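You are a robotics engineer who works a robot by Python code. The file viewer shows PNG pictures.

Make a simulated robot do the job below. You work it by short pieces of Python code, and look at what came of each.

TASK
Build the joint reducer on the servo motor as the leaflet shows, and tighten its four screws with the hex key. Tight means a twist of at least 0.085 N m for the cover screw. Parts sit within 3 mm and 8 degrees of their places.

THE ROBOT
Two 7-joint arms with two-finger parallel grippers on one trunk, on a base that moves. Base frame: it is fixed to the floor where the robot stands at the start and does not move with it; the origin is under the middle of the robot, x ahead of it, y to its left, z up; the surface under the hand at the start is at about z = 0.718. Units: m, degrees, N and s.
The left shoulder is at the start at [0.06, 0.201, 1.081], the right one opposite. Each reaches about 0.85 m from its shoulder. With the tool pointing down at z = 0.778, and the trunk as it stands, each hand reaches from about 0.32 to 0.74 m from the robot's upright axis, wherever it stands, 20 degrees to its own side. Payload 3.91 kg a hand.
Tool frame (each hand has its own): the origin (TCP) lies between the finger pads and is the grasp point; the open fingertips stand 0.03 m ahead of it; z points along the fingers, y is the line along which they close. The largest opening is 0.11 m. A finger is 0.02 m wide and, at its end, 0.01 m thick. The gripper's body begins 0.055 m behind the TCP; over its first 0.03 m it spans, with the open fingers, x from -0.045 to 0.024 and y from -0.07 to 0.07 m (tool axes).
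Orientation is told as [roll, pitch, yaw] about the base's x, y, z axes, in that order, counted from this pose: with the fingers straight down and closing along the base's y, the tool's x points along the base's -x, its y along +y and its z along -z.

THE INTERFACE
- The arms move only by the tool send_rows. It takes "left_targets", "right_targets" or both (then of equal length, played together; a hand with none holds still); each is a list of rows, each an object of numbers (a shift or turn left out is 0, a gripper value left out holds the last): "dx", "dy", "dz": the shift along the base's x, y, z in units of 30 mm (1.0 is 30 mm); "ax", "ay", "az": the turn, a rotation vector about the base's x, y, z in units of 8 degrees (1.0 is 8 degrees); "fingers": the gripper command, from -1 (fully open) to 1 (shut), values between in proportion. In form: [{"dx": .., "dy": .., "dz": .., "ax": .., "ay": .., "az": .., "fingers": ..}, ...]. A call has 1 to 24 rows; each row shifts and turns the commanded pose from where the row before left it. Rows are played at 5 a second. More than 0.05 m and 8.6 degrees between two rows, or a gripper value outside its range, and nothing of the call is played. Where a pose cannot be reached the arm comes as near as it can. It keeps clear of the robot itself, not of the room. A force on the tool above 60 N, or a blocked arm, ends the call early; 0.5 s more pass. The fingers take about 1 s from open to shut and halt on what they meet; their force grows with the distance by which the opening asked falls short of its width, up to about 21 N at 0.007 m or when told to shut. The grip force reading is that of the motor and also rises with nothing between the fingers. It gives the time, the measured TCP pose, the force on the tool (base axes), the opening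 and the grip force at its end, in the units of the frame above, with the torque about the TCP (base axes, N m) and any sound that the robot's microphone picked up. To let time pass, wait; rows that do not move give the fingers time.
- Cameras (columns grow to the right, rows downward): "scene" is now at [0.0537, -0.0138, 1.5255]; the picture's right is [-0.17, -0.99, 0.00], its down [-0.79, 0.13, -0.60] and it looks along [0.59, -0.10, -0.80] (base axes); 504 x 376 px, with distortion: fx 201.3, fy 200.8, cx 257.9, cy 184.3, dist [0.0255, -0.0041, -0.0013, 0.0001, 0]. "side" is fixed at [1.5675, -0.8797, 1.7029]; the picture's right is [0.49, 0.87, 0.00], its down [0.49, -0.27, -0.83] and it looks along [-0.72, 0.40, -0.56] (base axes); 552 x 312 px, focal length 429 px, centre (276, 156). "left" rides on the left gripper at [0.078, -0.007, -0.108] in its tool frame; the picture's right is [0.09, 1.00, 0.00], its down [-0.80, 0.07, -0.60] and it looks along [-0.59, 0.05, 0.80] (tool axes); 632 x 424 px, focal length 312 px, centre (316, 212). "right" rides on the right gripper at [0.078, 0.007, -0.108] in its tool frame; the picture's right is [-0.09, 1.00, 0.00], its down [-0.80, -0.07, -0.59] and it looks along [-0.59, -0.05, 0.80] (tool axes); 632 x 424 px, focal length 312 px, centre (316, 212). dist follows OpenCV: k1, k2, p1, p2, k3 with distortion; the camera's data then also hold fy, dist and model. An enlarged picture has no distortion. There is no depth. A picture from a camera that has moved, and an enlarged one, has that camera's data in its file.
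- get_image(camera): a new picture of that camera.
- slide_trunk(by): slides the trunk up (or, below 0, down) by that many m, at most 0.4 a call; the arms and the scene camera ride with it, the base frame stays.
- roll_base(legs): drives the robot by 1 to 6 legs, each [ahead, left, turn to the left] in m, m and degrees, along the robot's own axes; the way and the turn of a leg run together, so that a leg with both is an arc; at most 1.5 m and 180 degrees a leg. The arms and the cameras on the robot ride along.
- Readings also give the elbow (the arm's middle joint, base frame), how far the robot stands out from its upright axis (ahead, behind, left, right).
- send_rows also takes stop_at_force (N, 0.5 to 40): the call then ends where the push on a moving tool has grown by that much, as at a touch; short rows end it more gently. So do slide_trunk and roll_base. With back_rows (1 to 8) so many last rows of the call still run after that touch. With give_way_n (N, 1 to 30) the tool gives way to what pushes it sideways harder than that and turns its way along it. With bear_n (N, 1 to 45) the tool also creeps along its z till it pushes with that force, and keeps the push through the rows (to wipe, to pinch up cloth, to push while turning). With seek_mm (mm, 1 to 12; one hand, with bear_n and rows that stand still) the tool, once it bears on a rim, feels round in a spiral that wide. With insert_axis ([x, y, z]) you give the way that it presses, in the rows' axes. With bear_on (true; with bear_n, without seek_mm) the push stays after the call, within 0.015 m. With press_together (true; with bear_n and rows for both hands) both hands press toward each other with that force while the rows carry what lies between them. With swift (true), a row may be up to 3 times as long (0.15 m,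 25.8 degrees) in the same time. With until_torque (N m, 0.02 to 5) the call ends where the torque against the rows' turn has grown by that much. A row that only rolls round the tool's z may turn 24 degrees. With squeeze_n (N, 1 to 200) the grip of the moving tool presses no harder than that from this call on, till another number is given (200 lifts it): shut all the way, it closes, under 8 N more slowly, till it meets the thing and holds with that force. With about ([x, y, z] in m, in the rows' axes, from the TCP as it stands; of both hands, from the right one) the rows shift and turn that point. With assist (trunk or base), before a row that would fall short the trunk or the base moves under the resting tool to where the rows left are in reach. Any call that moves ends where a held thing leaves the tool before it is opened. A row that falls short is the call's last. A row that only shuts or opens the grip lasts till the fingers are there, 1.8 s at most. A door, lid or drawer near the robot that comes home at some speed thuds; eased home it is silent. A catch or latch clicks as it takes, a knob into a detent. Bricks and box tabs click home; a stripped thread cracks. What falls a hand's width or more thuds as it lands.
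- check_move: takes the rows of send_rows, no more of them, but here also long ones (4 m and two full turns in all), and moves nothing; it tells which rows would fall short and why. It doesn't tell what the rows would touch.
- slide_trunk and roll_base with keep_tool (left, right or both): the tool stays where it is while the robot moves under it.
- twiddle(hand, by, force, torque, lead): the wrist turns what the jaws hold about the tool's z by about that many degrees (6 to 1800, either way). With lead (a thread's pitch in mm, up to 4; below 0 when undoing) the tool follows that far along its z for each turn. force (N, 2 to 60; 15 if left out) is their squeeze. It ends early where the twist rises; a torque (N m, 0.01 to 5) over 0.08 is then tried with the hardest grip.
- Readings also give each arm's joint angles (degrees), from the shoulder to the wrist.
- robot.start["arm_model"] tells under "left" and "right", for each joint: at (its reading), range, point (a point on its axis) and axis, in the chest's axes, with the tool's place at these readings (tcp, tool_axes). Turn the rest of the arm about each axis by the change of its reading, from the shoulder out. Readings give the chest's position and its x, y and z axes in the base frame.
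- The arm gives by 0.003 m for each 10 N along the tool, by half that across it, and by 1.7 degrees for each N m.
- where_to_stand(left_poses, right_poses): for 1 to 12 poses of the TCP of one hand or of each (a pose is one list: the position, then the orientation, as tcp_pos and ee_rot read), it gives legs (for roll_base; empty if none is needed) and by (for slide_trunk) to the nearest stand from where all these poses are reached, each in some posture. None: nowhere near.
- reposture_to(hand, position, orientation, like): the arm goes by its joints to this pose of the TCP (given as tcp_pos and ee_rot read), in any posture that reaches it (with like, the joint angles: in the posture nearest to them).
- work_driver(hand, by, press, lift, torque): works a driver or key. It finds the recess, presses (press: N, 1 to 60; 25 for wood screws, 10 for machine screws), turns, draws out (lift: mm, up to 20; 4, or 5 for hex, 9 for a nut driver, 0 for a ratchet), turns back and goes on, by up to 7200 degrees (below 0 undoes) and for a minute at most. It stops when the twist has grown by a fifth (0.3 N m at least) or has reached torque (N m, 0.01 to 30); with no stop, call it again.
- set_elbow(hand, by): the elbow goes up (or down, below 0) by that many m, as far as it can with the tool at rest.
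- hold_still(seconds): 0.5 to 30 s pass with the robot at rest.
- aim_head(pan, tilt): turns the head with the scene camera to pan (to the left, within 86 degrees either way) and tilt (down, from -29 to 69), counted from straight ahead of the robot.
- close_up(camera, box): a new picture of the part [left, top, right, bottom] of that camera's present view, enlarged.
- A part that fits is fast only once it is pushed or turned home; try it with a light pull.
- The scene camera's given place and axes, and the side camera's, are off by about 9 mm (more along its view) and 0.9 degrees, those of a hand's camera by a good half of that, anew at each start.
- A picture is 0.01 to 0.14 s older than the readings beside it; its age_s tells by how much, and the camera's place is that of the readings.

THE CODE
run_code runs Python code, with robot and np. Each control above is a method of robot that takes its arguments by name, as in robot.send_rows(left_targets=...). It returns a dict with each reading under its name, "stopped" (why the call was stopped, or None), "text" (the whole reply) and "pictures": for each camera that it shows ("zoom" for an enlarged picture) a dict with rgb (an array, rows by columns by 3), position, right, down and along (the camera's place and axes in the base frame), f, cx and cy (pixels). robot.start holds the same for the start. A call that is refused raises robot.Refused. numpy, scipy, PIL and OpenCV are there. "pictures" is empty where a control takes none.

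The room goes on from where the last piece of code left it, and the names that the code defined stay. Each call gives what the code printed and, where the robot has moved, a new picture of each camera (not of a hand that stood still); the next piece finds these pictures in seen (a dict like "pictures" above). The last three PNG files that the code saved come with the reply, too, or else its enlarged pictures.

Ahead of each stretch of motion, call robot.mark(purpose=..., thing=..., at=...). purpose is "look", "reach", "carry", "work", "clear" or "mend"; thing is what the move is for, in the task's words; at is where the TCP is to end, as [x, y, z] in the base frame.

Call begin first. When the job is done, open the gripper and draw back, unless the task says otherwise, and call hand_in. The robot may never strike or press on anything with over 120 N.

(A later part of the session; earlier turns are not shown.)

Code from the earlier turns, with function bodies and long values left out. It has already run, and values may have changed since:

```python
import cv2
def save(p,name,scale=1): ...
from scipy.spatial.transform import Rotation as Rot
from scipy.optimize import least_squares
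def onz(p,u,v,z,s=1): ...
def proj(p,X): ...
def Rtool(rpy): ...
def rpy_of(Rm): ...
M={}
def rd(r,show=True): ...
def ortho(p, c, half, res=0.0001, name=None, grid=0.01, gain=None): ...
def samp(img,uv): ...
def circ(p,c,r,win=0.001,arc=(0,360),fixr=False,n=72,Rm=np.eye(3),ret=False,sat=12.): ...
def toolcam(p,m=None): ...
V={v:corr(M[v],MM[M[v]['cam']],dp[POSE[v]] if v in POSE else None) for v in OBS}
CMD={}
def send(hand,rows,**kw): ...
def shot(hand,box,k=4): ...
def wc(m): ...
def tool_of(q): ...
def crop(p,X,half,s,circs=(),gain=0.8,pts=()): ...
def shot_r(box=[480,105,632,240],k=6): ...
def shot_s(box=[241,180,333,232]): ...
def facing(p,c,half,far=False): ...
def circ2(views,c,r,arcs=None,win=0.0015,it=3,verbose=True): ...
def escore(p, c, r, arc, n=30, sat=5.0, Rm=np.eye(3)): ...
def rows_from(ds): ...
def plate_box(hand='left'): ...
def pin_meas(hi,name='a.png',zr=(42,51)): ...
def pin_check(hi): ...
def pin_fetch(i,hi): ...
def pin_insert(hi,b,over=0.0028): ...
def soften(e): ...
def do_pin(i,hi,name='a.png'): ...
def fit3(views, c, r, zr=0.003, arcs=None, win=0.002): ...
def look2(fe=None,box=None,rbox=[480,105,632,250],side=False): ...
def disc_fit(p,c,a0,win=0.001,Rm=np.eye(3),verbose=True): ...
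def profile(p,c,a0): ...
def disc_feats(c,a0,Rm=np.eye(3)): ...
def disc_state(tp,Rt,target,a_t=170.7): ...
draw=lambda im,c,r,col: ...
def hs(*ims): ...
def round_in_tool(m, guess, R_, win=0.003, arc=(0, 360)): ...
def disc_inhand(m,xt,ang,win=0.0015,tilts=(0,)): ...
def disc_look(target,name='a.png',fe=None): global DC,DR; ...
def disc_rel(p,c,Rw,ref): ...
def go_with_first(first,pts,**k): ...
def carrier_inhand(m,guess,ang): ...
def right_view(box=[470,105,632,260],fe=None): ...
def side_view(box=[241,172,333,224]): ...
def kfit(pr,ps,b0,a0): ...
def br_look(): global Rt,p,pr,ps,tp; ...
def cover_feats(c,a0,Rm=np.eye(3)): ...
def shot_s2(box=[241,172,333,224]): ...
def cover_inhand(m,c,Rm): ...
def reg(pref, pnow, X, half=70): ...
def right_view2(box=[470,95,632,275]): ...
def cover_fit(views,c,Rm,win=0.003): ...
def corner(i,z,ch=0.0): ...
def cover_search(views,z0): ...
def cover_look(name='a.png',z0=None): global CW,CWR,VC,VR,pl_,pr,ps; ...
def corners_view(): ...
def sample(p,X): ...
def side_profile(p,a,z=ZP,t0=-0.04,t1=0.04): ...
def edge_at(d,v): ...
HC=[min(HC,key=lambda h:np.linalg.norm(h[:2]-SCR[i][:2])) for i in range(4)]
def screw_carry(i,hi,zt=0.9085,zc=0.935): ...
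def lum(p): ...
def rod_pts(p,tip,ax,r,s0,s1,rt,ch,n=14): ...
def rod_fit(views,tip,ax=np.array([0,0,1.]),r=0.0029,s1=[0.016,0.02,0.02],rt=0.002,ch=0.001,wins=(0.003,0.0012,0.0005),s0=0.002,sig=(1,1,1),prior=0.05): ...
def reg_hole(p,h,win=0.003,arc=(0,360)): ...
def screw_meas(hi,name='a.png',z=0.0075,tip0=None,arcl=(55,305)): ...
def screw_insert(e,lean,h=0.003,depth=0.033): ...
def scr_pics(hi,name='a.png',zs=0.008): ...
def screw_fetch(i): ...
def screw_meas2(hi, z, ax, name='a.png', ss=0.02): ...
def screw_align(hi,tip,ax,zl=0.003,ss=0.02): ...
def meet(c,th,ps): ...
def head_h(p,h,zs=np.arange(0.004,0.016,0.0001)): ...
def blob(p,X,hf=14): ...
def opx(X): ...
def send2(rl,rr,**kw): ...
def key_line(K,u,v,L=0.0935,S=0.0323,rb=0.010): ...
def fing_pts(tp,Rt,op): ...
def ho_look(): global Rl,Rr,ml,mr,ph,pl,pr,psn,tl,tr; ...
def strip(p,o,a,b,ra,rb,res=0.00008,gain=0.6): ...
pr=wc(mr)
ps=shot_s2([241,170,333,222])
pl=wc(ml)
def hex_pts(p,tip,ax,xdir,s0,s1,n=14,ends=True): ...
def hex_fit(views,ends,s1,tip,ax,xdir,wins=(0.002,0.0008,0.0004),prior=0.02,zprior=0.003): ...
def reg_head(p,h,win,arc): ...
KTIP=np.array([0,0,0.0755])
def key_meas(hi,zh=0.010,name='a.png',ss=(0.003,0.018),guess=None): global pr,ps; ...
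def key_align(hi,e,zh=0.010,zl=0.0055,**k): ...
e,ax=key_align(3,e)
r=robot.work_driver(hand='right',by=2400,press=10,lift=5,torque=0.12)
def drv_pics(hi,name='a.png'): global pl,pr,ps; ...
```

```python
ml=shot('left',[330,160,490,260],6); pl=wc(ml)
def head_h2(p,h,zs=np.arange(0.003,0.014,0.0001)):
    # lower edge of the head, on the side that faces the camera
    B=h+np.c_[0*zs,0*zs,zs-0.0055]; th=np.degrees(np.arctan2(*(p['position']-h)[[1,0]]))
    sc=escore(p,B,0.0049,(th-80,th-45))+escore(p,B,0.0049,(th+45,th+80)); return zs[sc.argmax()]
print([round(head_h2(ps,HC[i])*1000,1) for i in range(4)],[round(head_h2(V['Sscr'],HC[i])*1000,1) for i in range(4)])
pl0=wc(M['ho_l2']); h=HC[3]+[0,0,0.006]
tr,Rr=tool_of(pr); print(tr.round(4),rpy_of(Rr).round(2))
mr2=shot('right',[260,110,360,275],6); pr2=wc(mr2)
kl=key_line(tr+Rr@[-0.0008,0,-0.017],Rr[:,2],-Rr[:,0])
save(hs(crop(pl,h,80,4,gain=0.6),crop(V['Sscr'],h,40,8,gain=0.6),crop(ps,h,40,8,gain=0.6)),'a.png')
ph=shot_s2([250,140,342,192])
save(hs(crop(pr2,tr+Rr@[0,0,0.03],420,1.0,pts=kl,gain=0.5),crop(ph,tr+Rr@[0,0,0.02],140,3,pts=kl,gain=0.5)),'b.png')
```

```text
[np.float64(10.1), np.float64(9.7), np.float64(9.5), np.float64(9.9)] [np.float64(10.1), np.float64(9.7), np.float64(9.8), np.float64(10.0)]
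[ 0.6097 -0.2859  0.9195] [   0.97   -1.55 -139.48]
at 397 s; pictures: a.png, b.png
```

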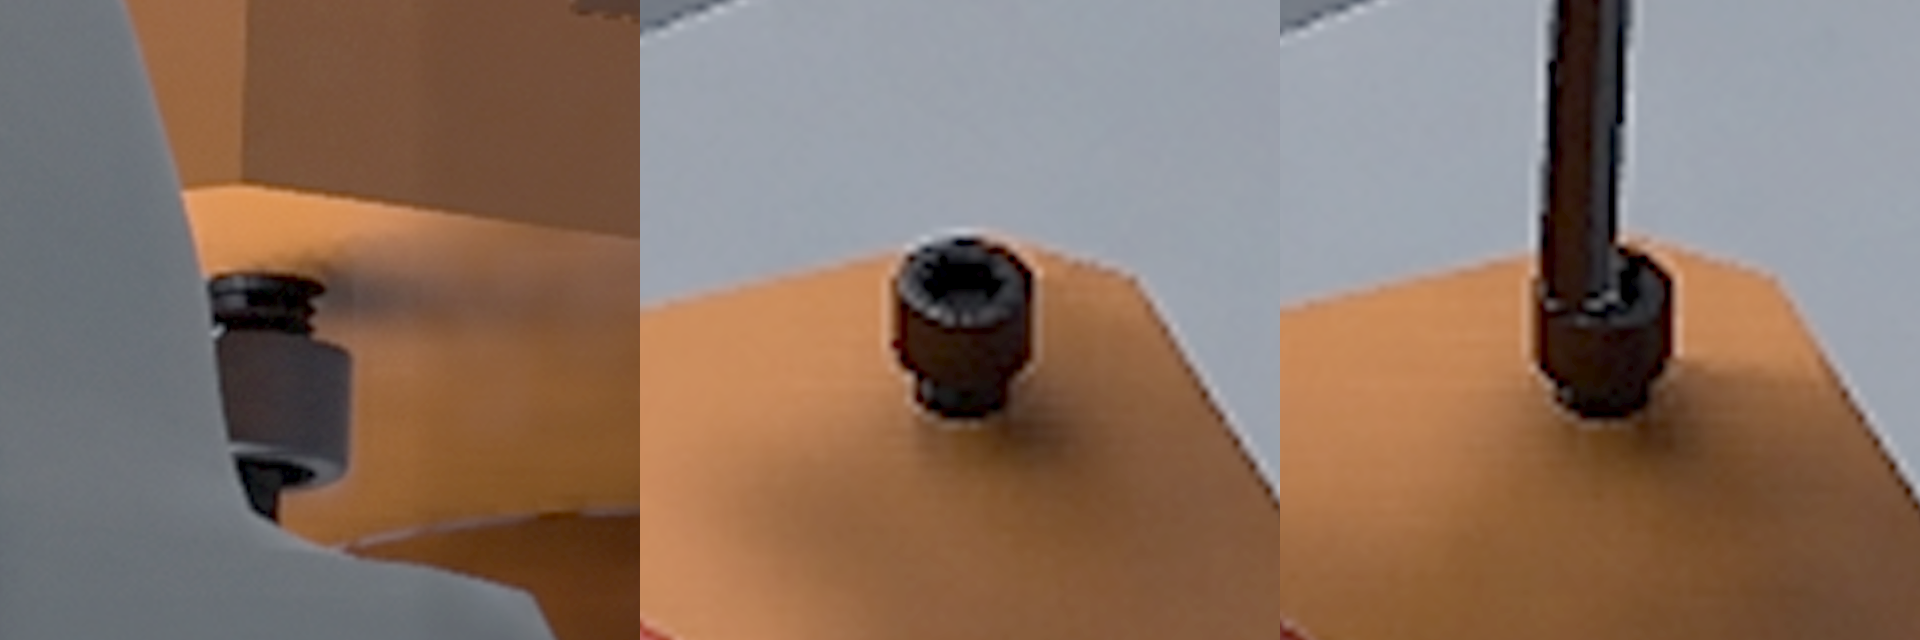

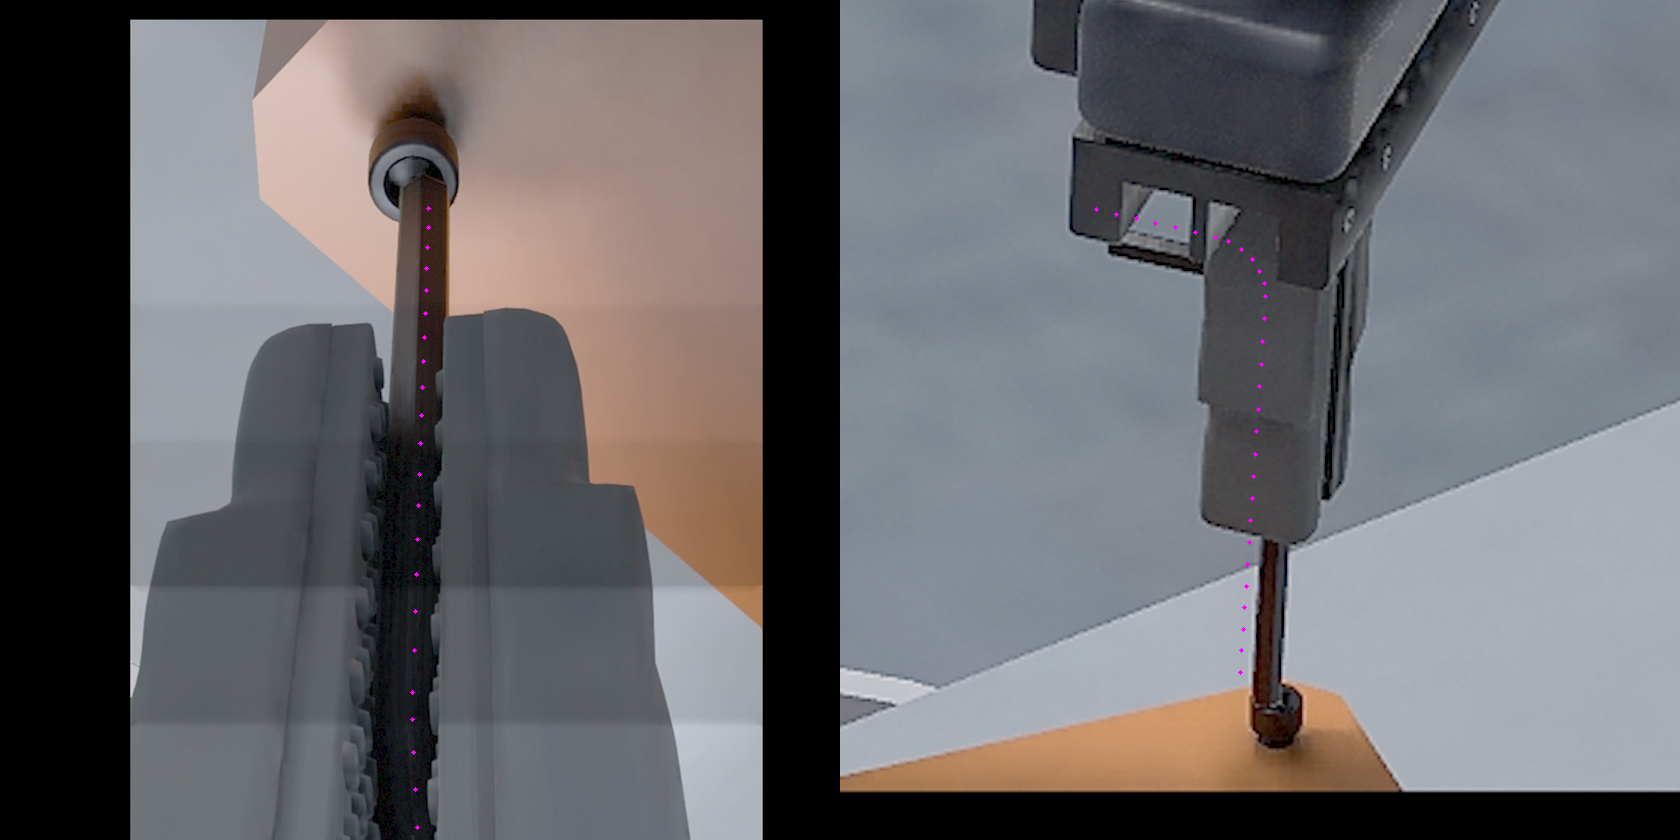

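```python
def resync(r,dz=0):
    CMD['right']=[np.array(r['right_tcp_pos'])+[0,0,dz],Rtool(r['right_ee_rot'])]
resync(r,-0.0014)
Rc=CMD['right'][1]; zt=Rc[:,2]; rv=np.cross(zt,[0,0,-1.]); print('lean',np.degrees(rv).round(2))
# straighten about the tip while lifting, and bring the tip back over the middle
dT=(Rc@np.array([0,0,0.0765])-Rot.from_rotvec(rv).as_matrix()@Rc@np.array([0,0,0.0765]))+np.array([0.0009,0.002,0])
rows=[dict(dz=0.003/0.03)]
for k in range(2):
    a=np.degrees(rv)/2/8; d=(dT/2+[0,0,0.0018])/0.03
    rows.append(dict(dx=float(d[0]),dy=float(d[1]),dz=float(d[2]),ax=float(a[0]),ay=float(a[1]),az=float(a[2])))
def roll_rows(deg,vmax=23.0):
    n=int(np.ceil(abs(deg)/vmax))+1; w=np.ones(n); w[0]=w[-1]=0.5; w=w/w.sum()*deg
    return [dict(az=float(x/8)) for x in w]
rows+=roll_rows(255)
ck=robot.check_move(right_targets=rows); print(len(rows),ck['text'])
```

```text
lean [ 1.74 -0.49  0.  ]
16 right hand would fall short: row 5, 6, 7, 8, 9, 10, 11, 12, 13 (row 5: joint 7 at its end (1 is at the shoulder); short by 0.001 m and 22.0 degrees; another posture of the arm reaches the last pose; with assist the robot looks for a place from which the rows are in reach)
at 397 s; pictures: scene, side
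```

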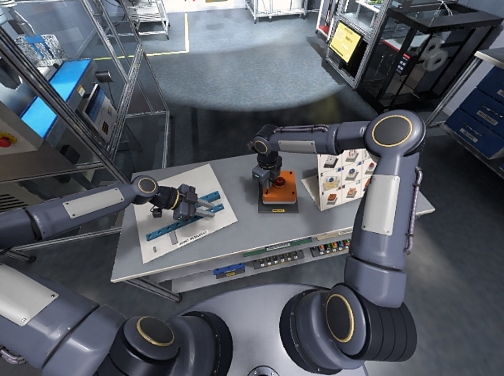

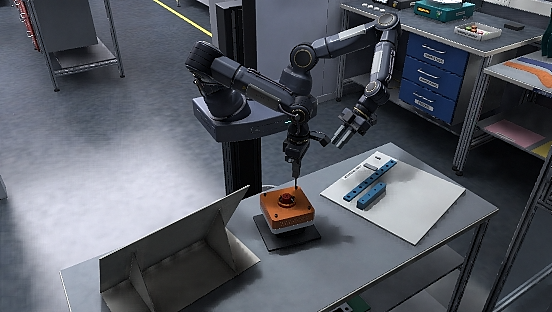

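```python
h=HC[3]+[0,0,0.0099]
mr=shot('right',[250,85,390,185],6); p0=wc(mr); a0=np.degrees(np.arctan2(*(h-p0['position'])[[1,0]]))
c1,_,q1=circ(p0,h-[0,0,0.0004],0.00488,win=0.008,arc=(a0+40,a0+320),fixr=True,sat=6.); print(((h-c1)*1000).round(1),q1)
pr=dict(p0); pr['position']=p0['position']+h-[0,0,0.0004]-c1
def head_ortho(p,h,dz=0.0,gain=0.45): return ortho(p,h+[0,0,dz],0.007,res=0.000025,gain=gain,grid=None)
save(hs(head_ortho(V['Rcov2'],h),head_ortho(pr,h,-0.0005),head_ortho(pr,h,-0.0033)),'a.png')
```

```text
[6.9 1.7 0.4] 0.3888888888888889
at 397 s; pictures: a.png
```

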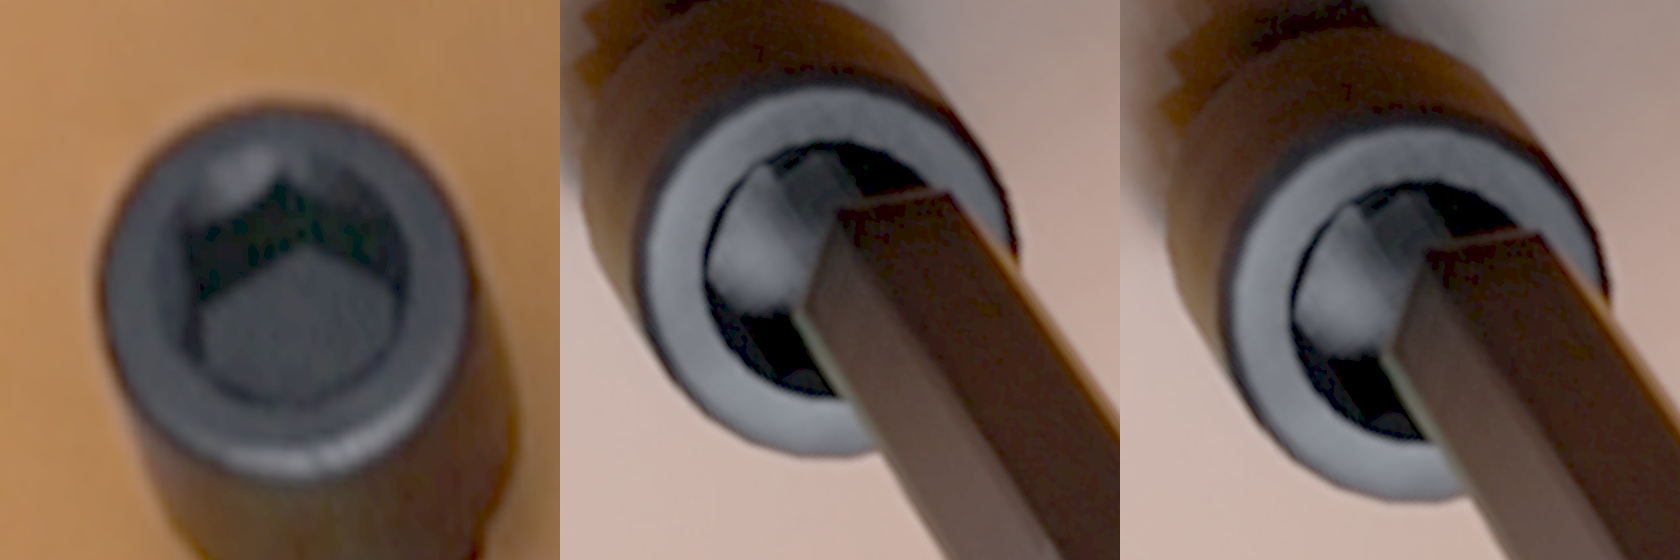

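```python
robot.mark(purpose='mend',thing='hex key back over the near left screw',at=[*map(float,HC[3][:2]),0.922])
rows=rows[:3]+roll_rows(-36)+[dict()]
r=send('right',rows)
def key_meas(hi,zh=0.010,name='a.png',ss=(0.003,0.018),guess=None,win=0.008,zprior=0.003):
    global pr,ps,tr,Rr
    h=HC[hi]+[0,0,zh]
    mr=shot('right',[250,85,390,185],6); p0=wc(mr); tr,Rr=tool_of(p0); ps=shot_s2([241,170,333,222])
    a0=np.degrees(np.arctan2(*(h-p0['position'])[[1,0]]))
    # the head: dark blob near the key's tip, then its outline
    c0=onz(p0,proj(p0,tr+Rr@KTIP+[0,0,-(0.005 if guess is None else guess[2])]),h[2]) if False else None
    t_=tr+Rr@KTIP-[0,0,(0.005 if guess is None else guess[2])]; d_=t_-p0['position']; c0=p0['position']+d_*(h[2]-p0['position'][2])/d_[2]
    best=(-1e9,)
    G=np.stack(np.meshgrid(np.arange(-0.004,0.0041,0.0001),np.arange(-0.004,0.0041,0.0001),[0.],indexing='ij'),-1).reshape(-1,3)+c0
    sc=escore(p0,G-[0,0,0.0004],0.00488,(a0+35,a0+100))+escore(p0,G-[0,0,0.0004],0.00488,(a0-100,a0-35))+1.5*escore(p0,G-[0,0,0.0053],0.00488,(a0+105,a0+255))+escore(p0,G,0.0032,(a0+90,a0+270))
    c1=G[sc.argmax()]; sh=h-c1; pr=dict(p0); pr['position']=p0['position']+sh; tr=tr+sh
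    t0=tr+Rr@KTIP
    if guess is not None: d_=t0-pr['position']; t0=pr['position']+d_*(h[2]+guess[2]-pr['position'][2])/d_[2]
    tip,ax,e=hex_fit([pr,ps],[True,False],[(0.004,0.025),ss],t0,-Rr[:,2],Rr[:,0],zprior=zprior)
    print('shift',(sh*1000).round(1),'tip-head',((tip-h)*1000).round(2),'lean',np.degrees(ax[:2]).round(2),'res',round(e,2),'tip in tool',(Rr.T@(tip-tr)*1000).round(2),'tool rpy',rpy_of(Rr).round(2))
    o=head_ortho(pr,h,-0.0006); n=o.shape[0]//2
    for k in range(6):
        a=np.radians(rpy_of(Rr)[2]+60*k); cv2.circle(o,(int(n-np.sin(a)*0.00295/0.000025),int(n-np.cos(a)*0.00295/0.000025)),3,(255,0,0),-1)
    save(hs(*[crop(p,h+[0,0,0.008],hf,sc,[(h-[0,0,0.0004],0.00488,(0,255,0))],gain=0.6,pts=hex_pts(p,tip,ax,Rr[:,0],0.002,0.025,ends=en)[0]) for p,hf,sc,en in[(pr,156,2,True),(ps,62,5,False)]],o),name)
    return tip-h,ax
KTIP=np.array([-0.0008,-0.0002,0.0764])
print(r['right_joint angles'])
e,ax=key_meas(3,guess=np.array([0,0,0.005]))
```

```text
t=398.8 right cmd [ 0.6113 -0.2856  0.9219] tcp-cmd [ 1.5 -0.2 -0.8]  rot [0.2, 0.0, -175.4] F [-0.3, 1.0, -0.2] T [-0.04, -0.03, 0.0] open 0.0043 20.8 | stopped: None
    ["right joints allow a turn about the tool's z of: [360.0, -40.0]"]
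[9.2, 51.7, 33.2, 87.5, -51.9, 64.1, -139.0]
shift [ 5.1 -1.4  0. ] tip-head [ 0.95 -1.63 -0.57] lean [0.01 0.03] res 0.72 tip in tool [-0.8  -0.4  82.34] tool rpy [   0.19    0.01 -175.23]
at 399 s; pictures: scene, right, side, a.png
```

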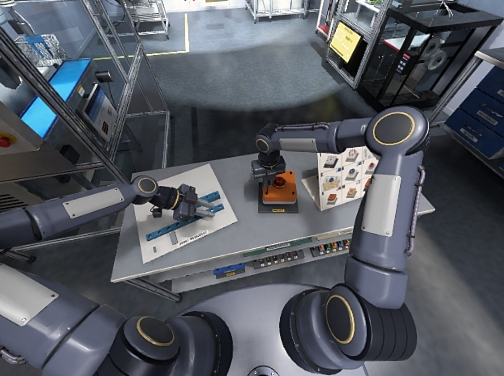

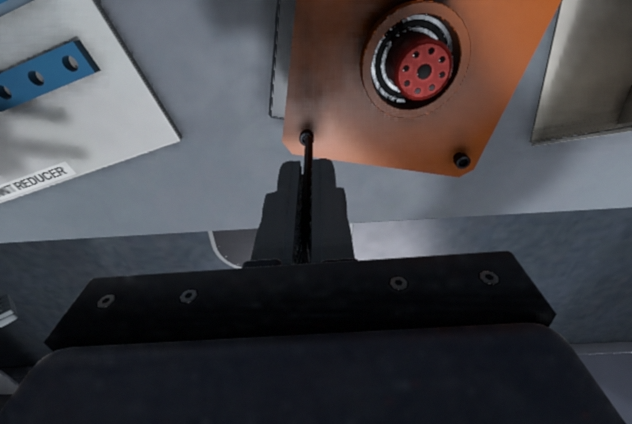

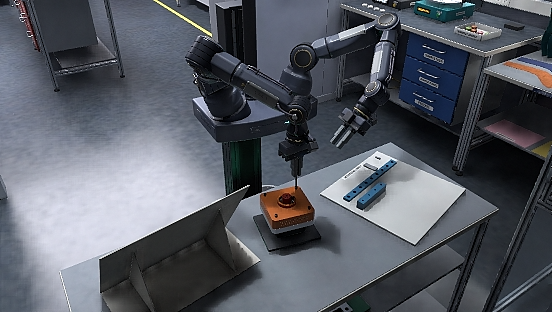

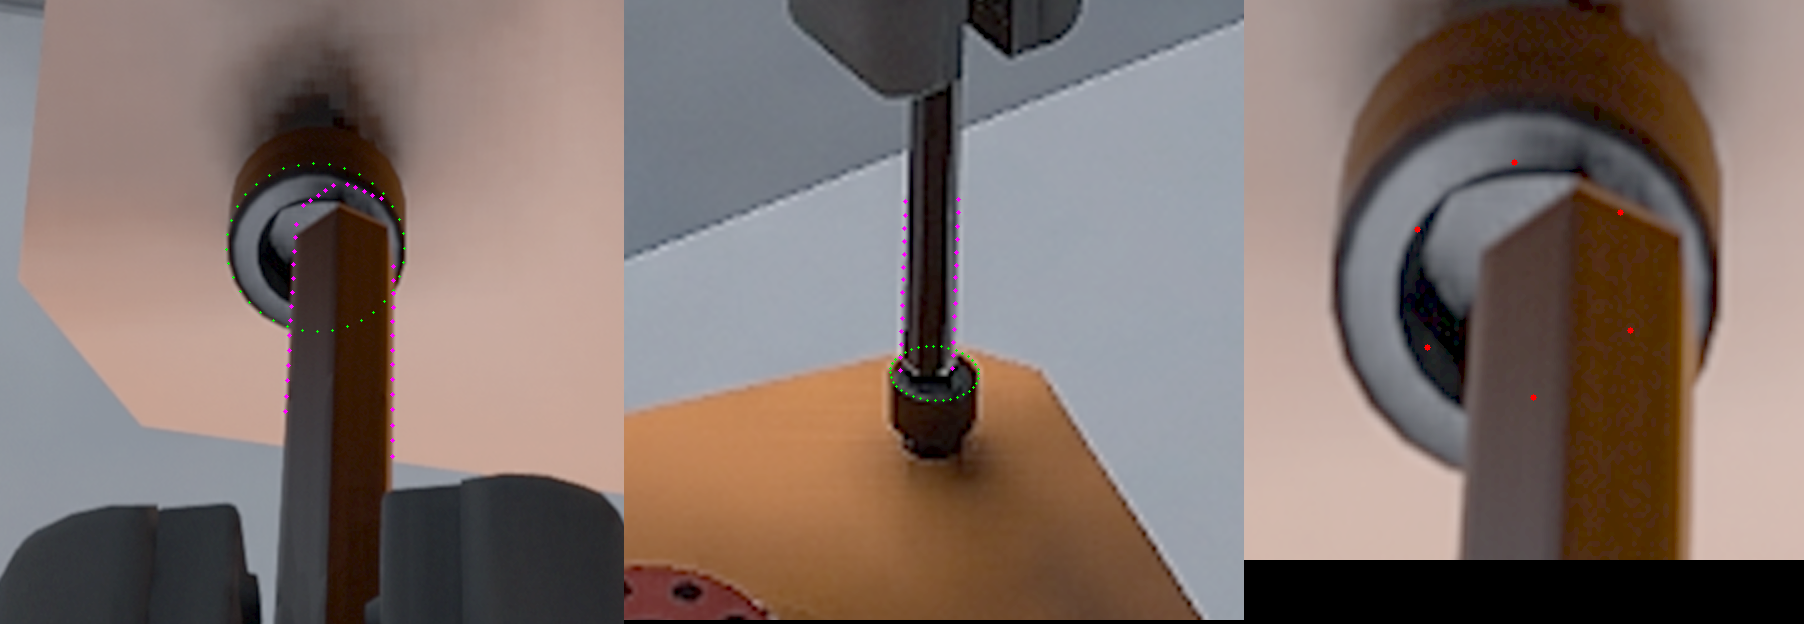

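```python
mr=shot('right',[275,110,380,180],6); tc=toolcam(mr)
X,_=hex_pts(tc,KTIP,np.array([0,0,-1.]),np.array([1.,0,0]),0.002,0.025)
a=crop(tc,KTIP,75,6,pts=X,gain=0.5)
g=crop(tc,KTIP,75,6,gain=0.3)
save(hs(a,g),'a.png')
```

```text
at 399 s; pictures: a.png
```

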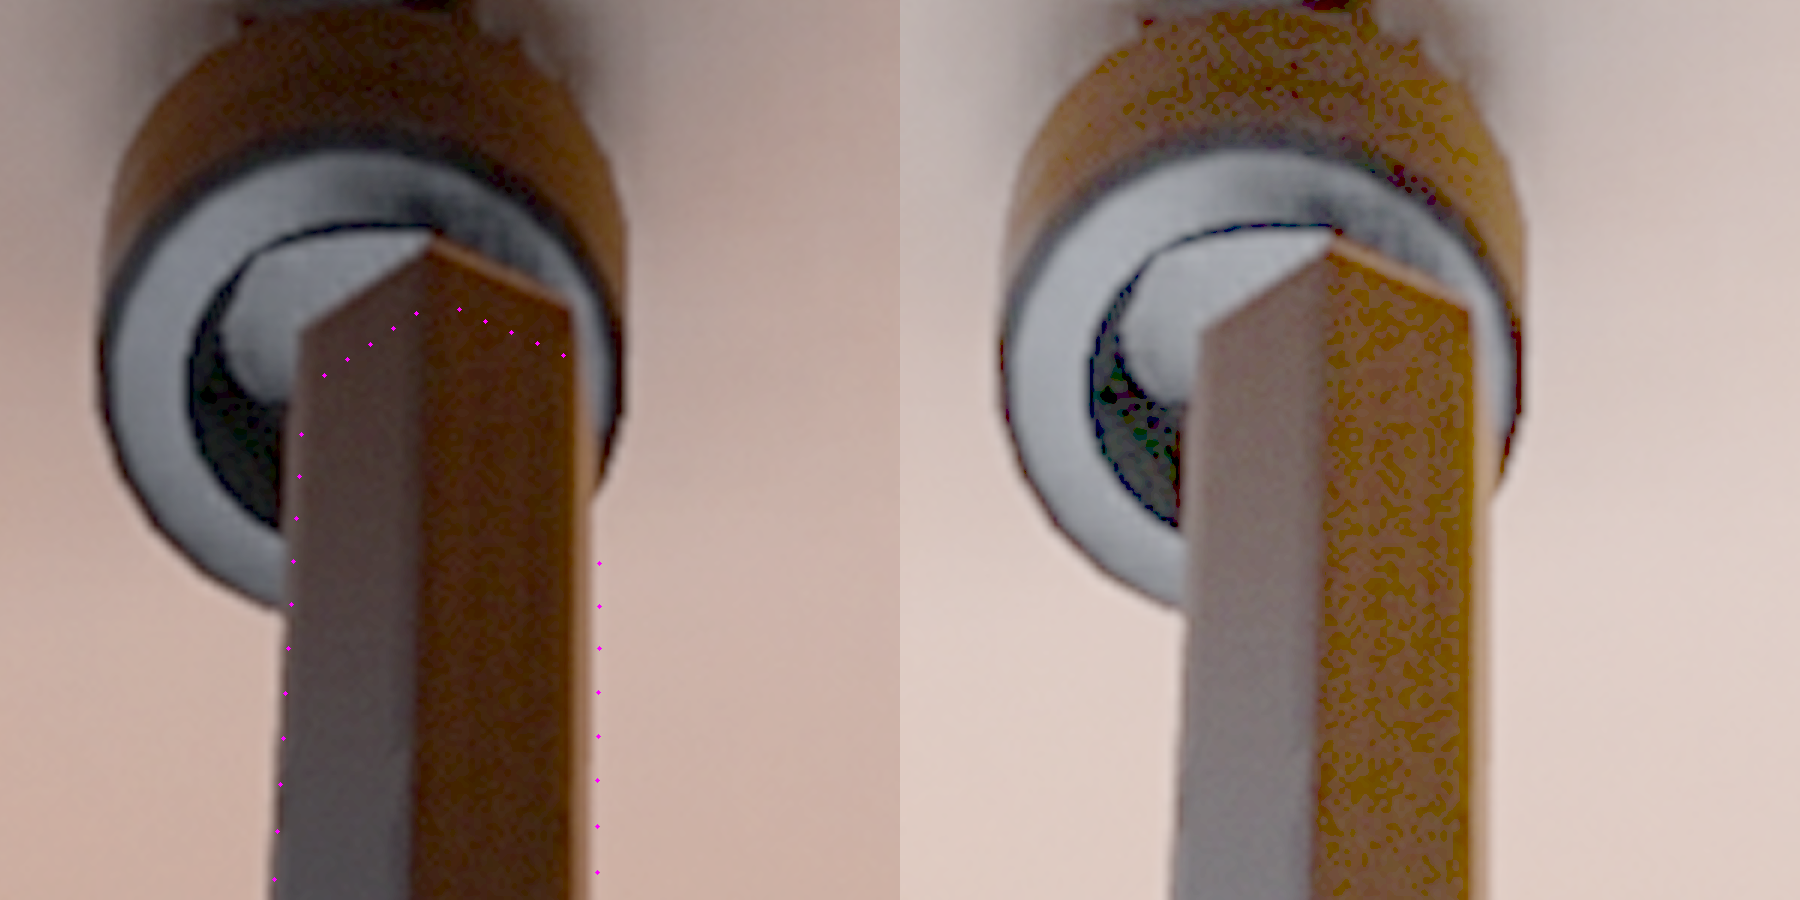

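```python
def tip_in_cam(mr):
    # the key's end in the hand camera: best shift of its outline across the view, in tool axes
    tc=toolcam(mr); I=lum(tc); X,N=hex_pts(tc,KTIP,np.array([0,0,-1.]),np.array([1.,0,0]),0.004,0.025); px=0.2/tc['f']; best=(-1,)
    for dx in np.arange(-0.0025,0.00251,0.00005):
        for dy in np.arange(-0.0006,0.00061,0.00005):
            Y=X+[dx,dy,0]; g=np.linalg.norm(samp(I,proj(tc,Y+N*px*1.2))-samp(I,proj(tc,Y-N*px*1.2)),axis=-1); s=np.log1p(g/10); s=s[:28].mean()+s[28:].mean()-(dx/0.003)**2
            if s>best[0]: best=(s,dx,dy)
    return KTIP+[best[1],best[2],0]
def key_meas(hi,zh=0.010,name='a.png',ss=(0.004,0.018),z=0.005,zsig=0.0012,hgap=None):
    global pr,ps,tr,Rr,KTIP,mr
    h=HC[hi]+[0,0,zh]
    mr=shot('right',[250,85,390,185],6); p0=wc(mr); tr,Rr=tool_of(p0); ps=shot_s2([241,170,333,222]); KTIP=tip_in_cam(mr)
    a0=np.degrees(np.arctan2(*(h-p0['position'])[[1,0]]))
    t_=tr+Rr@KTIP-[0,0,z]; dzs=h[2]-t_[2]; p0=dict(p0); p0['position']=p0['position']+[0,0,dzs]; tr=tr+[0,0,dzs]; c0=t_+[0,0,dzs]
    G=np.stack(np.meshgrid(np.arange(-0.0045,0.00451,0.0001),np.arange(-0.0045,0.00451,0.0001),[0.],indexing='ij'),-1).reshape(-1,3)+c0
    sc=escore(p0,G-[0,0,0.0004],0.00488,(a0+35,a0+100))+escore(p0,G-[0,0,0.0004],0.00488,(a0-100,a0-35))+1.5*escore(p0,G-[0,0,0.0053],0.00488,(a0+105,a0+255))+escore(p0,G,0.0032,(a0+90,a0+270))
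    sh=h-G[sc.argmax()]; pr=dict(p0); pr['position']=p0['position']+sh; tr=tr+sh; t0=tr+Rr@KTIP
    # side camera: the key's middle line and the head's, and the key's end
    ax=-Rr[:,2]; I=lum(ps); px=np.linalg.norm(h-ps['position'])/ps['f']; v=(h-ps['position']); v/=np.linalg.norm(v); sd=np.cross([0,0,1.],v); sd/=np.linalg.norm(sd)
    def mid(c,ss_,r_,ax_):
        o=np.arange(-0.004,0.004,0.00003); s=np.linspace(*ss_,14); out=0
        for sg in(-1,1):
            Q=c+ax_*s[None,:,None]+sd*(o[:,None,None]+sg*r_); out=out+np.log1p((samp(I,proj(ps,Q+sg*sd*px)).max(-1)-samp(I,proj(ps,Q-sg*sd*px)).max(-1)).clip(0)/25).mean(1)
        w=(out-0.85*out.max()).clip(0); return (o*w).sum()/w.sum()
    X,_=hex_pts(ps,t0,ax,Rr[:,0],0,0.01,ends=False); rw=abs((X[0]-X[14])@sd)/2
    ok_=mid(t0,ss,rw-0.0001,ax); oh=mid(h,(-0.005,-0.001),0.0048,np.array([0,0,1.]))
    ry=t0-pr['position']; ry/=-ry[2]; k=ry@sd
    # slide along the hand camera's ray: side camera against the height known from the move
    lam=(k*(ok_-oh)/0.00015**2)/(k*k/0.00015**2+1/zsig**2); tip=t0+ry*lam
    print('tip in tool',(KTIP*1000).round(2),'side miss',round((ok_-oh)*1000,2),'(head %.2f) k %.2f'%(oh*1000,k),'tip-head',((tip-h)*1000).round(2),'rpy',rpy_of(Rr).round(2))
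    o=head_ortho(pr,h,-0.0006); n=o.shape[0]//2
    for j in range(6):
        a=np.radians(rpy_of(Rr)[2]+60*j); cv2.circle(o,(int(n-np.sin(a)*0.00295/0.000025),int(n-np.cos(a)*0.00295/0.000025)),3,(255,0,0),-1)
    save(hs(*[crop(p,h+[0,0,0.006],hf,sc,[(h-[0,0,0.0004],0.00488,(0,255,0))],gain=0.6,pts=hex_pts(p,tip,ax,Rr[:,0],0.002,0.025)[0]) for p,hf,sc in[(pr,125,2.5),(ps,39,8)]],o),name)
    return tip-h
KTIP=np.array([0.0003,-0.0003,0.0764])
e=key_meas(3,z=0.002)
```

```text
tip in tool [ 0.2  -0.25 76.4 ] side miss -0.22 (head 0.05) k 0.21 tip-head [ 0.83 -1.51  2.78] rpy [   0.19    0.01 -175.23]
at 399 s; pictures: a.png
```

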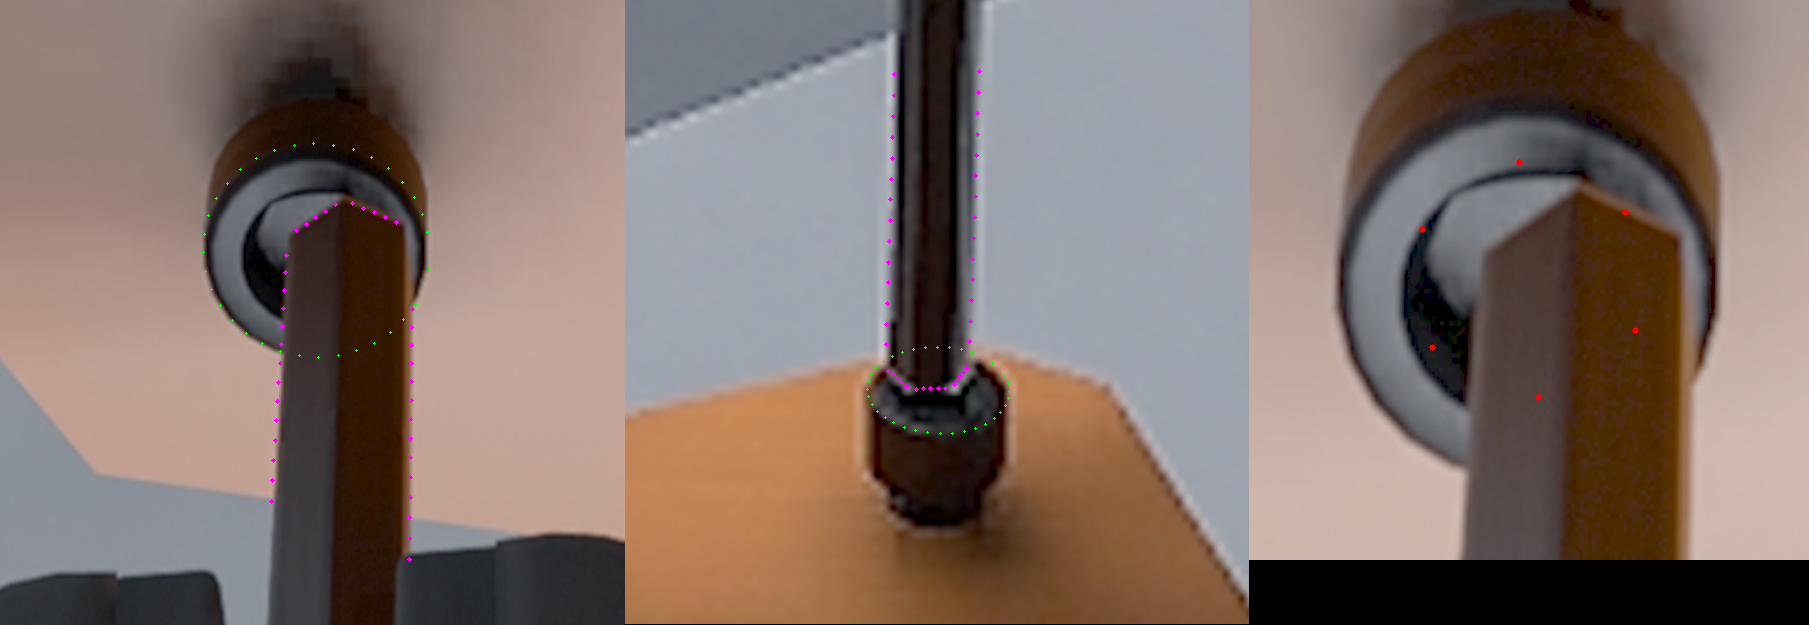

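```python
def key_align(hi,e,zh=0.010,zl=0.005,**k):
    d=-e.copy(); d[:2]=soften(d[:2]); d[2]+=zl
    send('right',rows_from([d*0.5,d*0.5])+[dict()])
    return key_meas(hi,zh,z=zl,**k)
e=key_align(3,e)
```

```text
t=399.6 right cmd [ 0.6108 -0.2847  0.9242] tcp-cmd [ 0.5 -1.5 -2.3]  rot [0.2, 0.0, -175.1] F [0.1, -0.4, -0.5] T [0.02, 0.06, -0.01] open 0.0043 20.6 | stopped: None
    ["right joints allow a turn about the tool's z of: [360.0, -40.0]"]
tip in tool [ 0.3  -0.15 76.4 ] side miss -0.06 (head 0.05) k 0.21 tip-head [ 0.19 -1.4   5.2 ] rpy [   0.13   -0.03 -175.18]
at 400 s; pictures: scene, side, a.png
```

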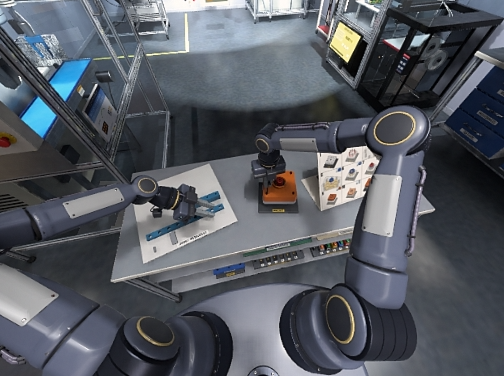

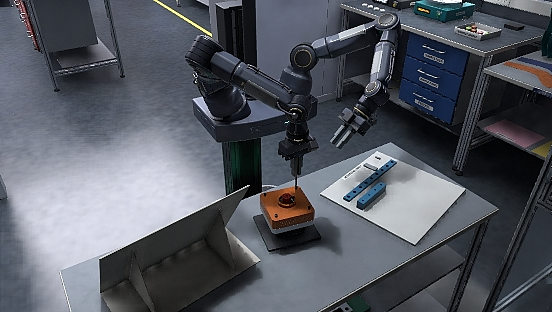

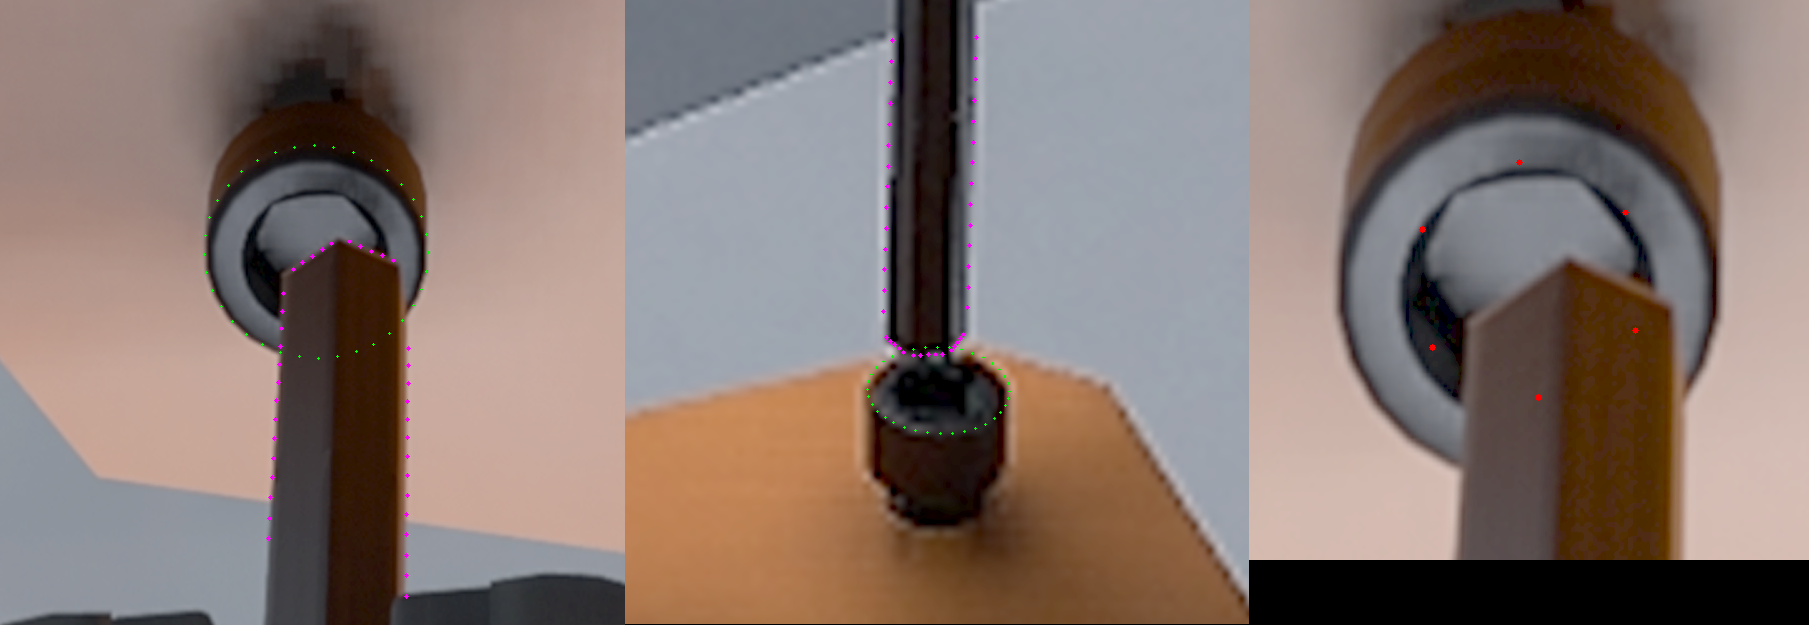

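```python
rows=[dict(az=7/8,dy=0.0003/0.03),dict(az=8/8,dy=0.0004/0.03),dict(az=8/8,dy=0.0003/0.03),dict(az=6/8),dict()]
print(robot.check_move(right_targets=rows)['text'])
r=send('right',rows); print(r['right_joint angles'])
e=key_meas(3,z=0.005)
```

```text
every row is in reach
t=400.8 right cmd [ 0.6108 -0.2837  0.9242] tcp-cmd [ 0.7  0.2 -2.2]  rot [0.3, -0.1, -146.2] F [0.4, -0.8, -0.4] T [0.0, 0.0, 0.01] open 0.0043 21.0 | stopped: None
    ["right joints allow a turn about the tool's z of: [360.0, -10.0]"]
[11.5, 53.0, 37.7, 87.4, -55.1, 66.8, -166.1]
tip in tool [ 0.15 -0.15 76.4 ] side miss -0.59 (head 0.05) k 0.38 tip-head [0.56 0.48 6.42] rpy [   0.21   -0.32 -146.11]
at 401 s; pictures: scene, right, side, a.png
```

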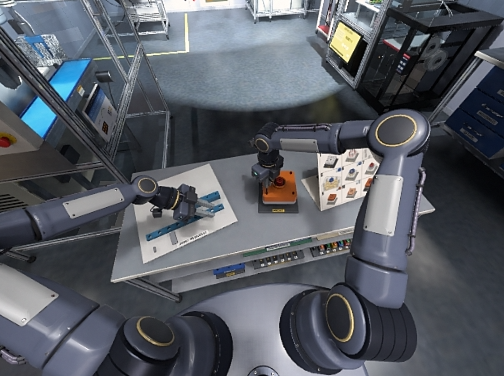

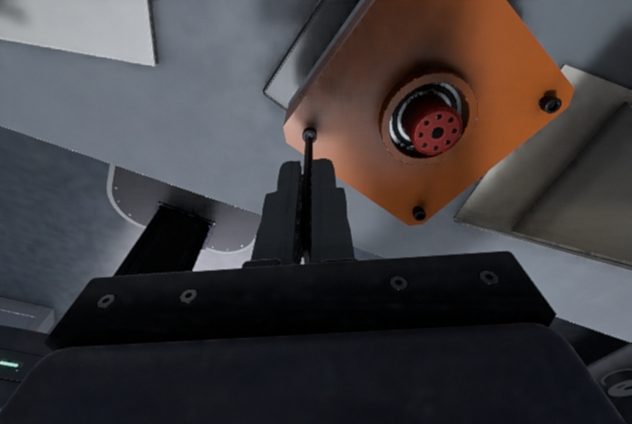

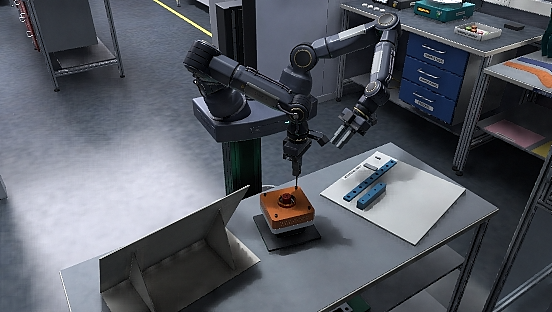

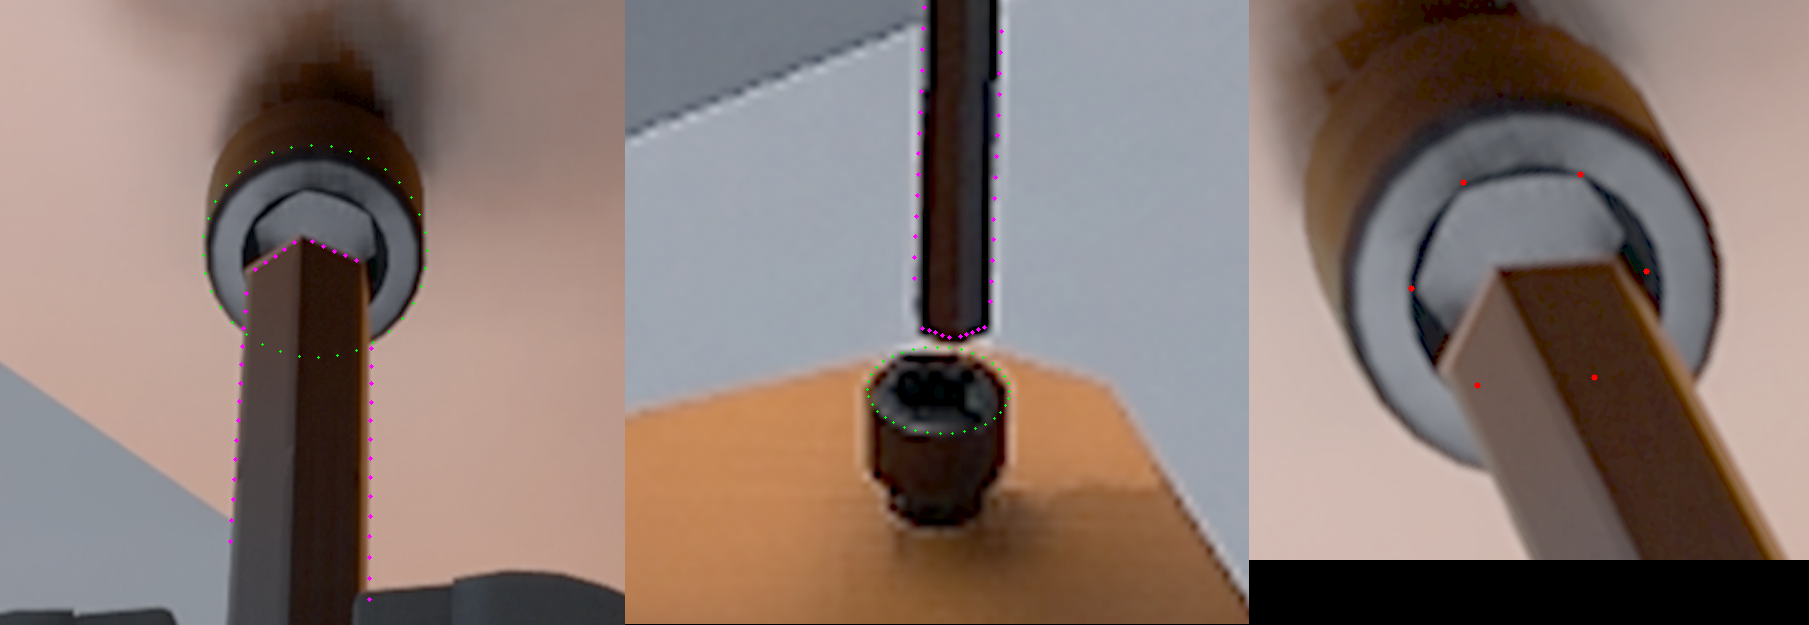

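```python
robot.mark(purpose='work',thing='near left cover screw, with the hex key',at=[*map(float,HC[3][:2]),0.910])
r=robot.work_driver(hand='right',by=2400,press=10,lift=5,torque=0.12)
def drep(r):
    rd(r,False); print('\n'.join(l for l in r['text'].split('\n') if not l.startswith(('left_','trunk','robot x','stands','chest','head pan'))))
drep(r)
drv_pics(3)
print([round(head_h2(ps,HC[i])*1000,1) for i in range(4)])
```

```text
clock: 462.4
right_tcp_pos: [0.6107, -0.2833, 0.921]
right_ee_rot: [0.2, -1.4, -168.6]
right_wrist_force: [-0.8, 0.0, -0.1]
right_wrist_torque: [0.0, 0.0, 0.0]
right_opening: 0.0043
right_grasp_force: 21.5
right_joint angles: [-44.1, 60.8, -53.3, 86.4, 29.9, 56.1, 159.0]
right_elbow: [0.3624, -0.2366, 1.3051]
turned: 551.0
[np.float64(10.1), np.float64(9.7), np.float64(9.7), np.float64(7.3)]
at 462 s; pictures: scene, right, side, a.png
```

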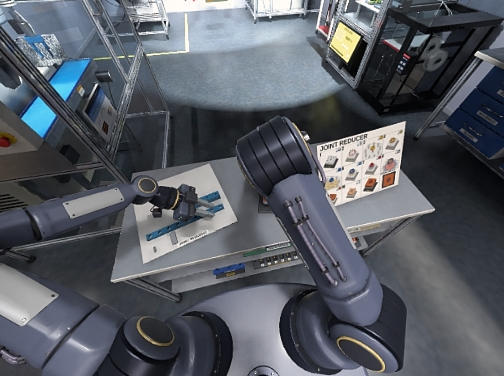

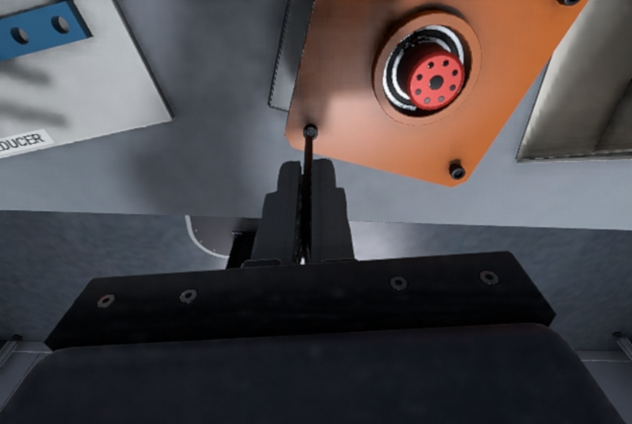

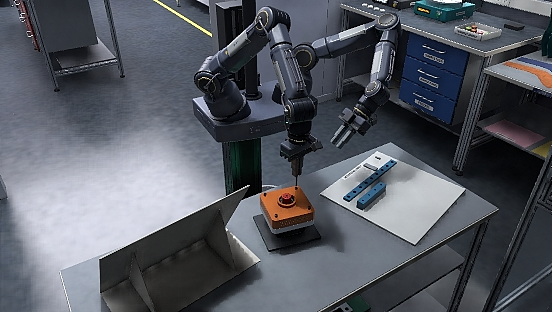

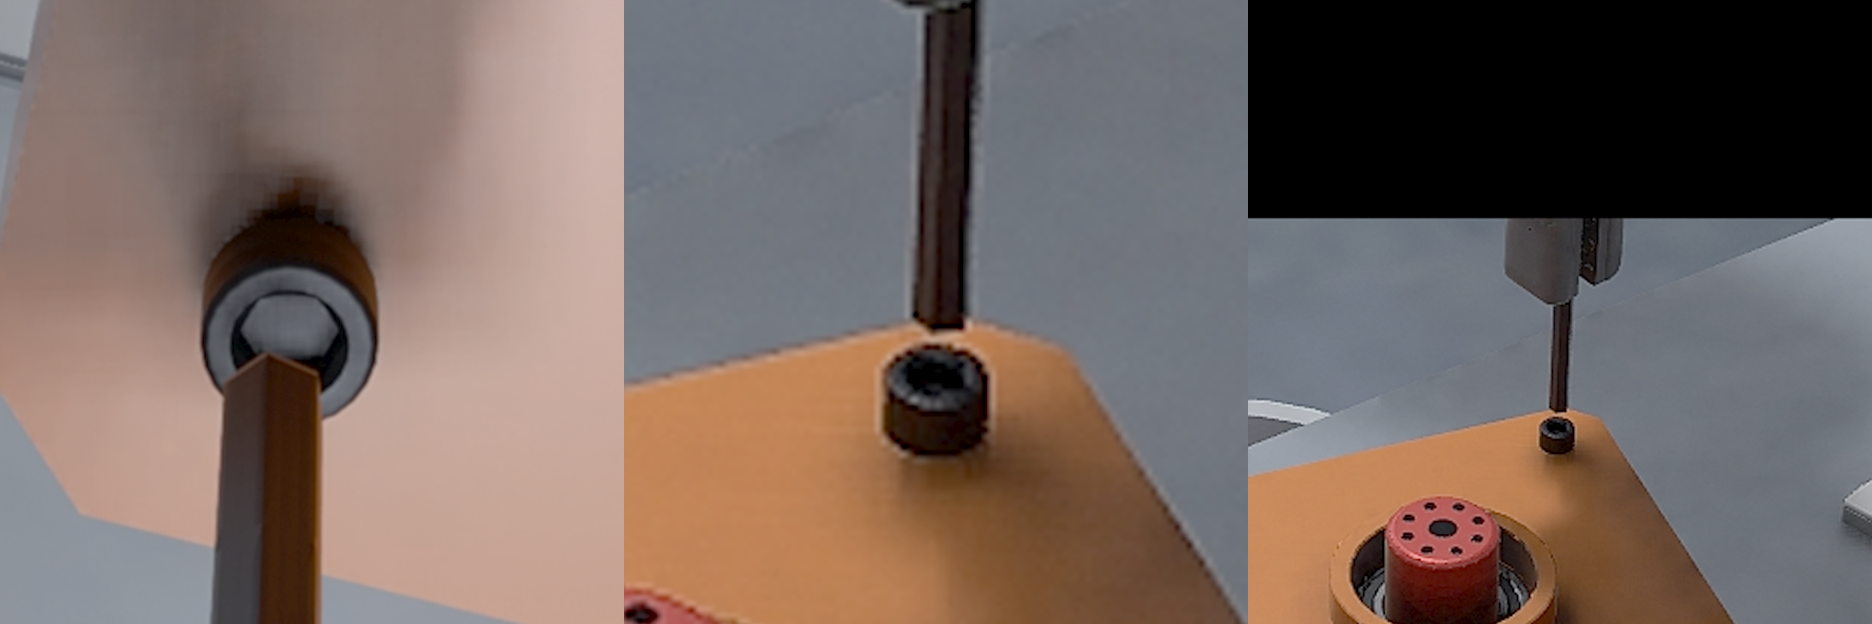

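```python
resync(r)
ml=shot('left',[330,160,490,260],6); pl=wc(ml); h=HC[3]+[0,0,0.005]
e=key_meas(3,zh=0.008,z=0.007,zsig=0.003)
save(hs(crop(pl,h,80,4,gain=0.6),crop(pl,HC[2]+[0,0,0.005],80,4,gain=0.6),crop(ps,h,40,8,[(HC[3]+[0,0,z],0.00488) for z in(0.0,0.0075)],gain=0.6)),'b.png')
print(np.linalg.norm(h-pl['position'])/pl['f']*1000/4,'mm per px')
```

```text
tip in tool [ 0.8  -0.15 76.4 ] side miss 0.39 (head 0.02) k 0.28 tip-head [-1.23  0.65  5.62] rpy [   0.28   -1.51 -168.6 ]
0.051639770393084906 mm per px
at 462 s; pictures: a.png, b.png
```

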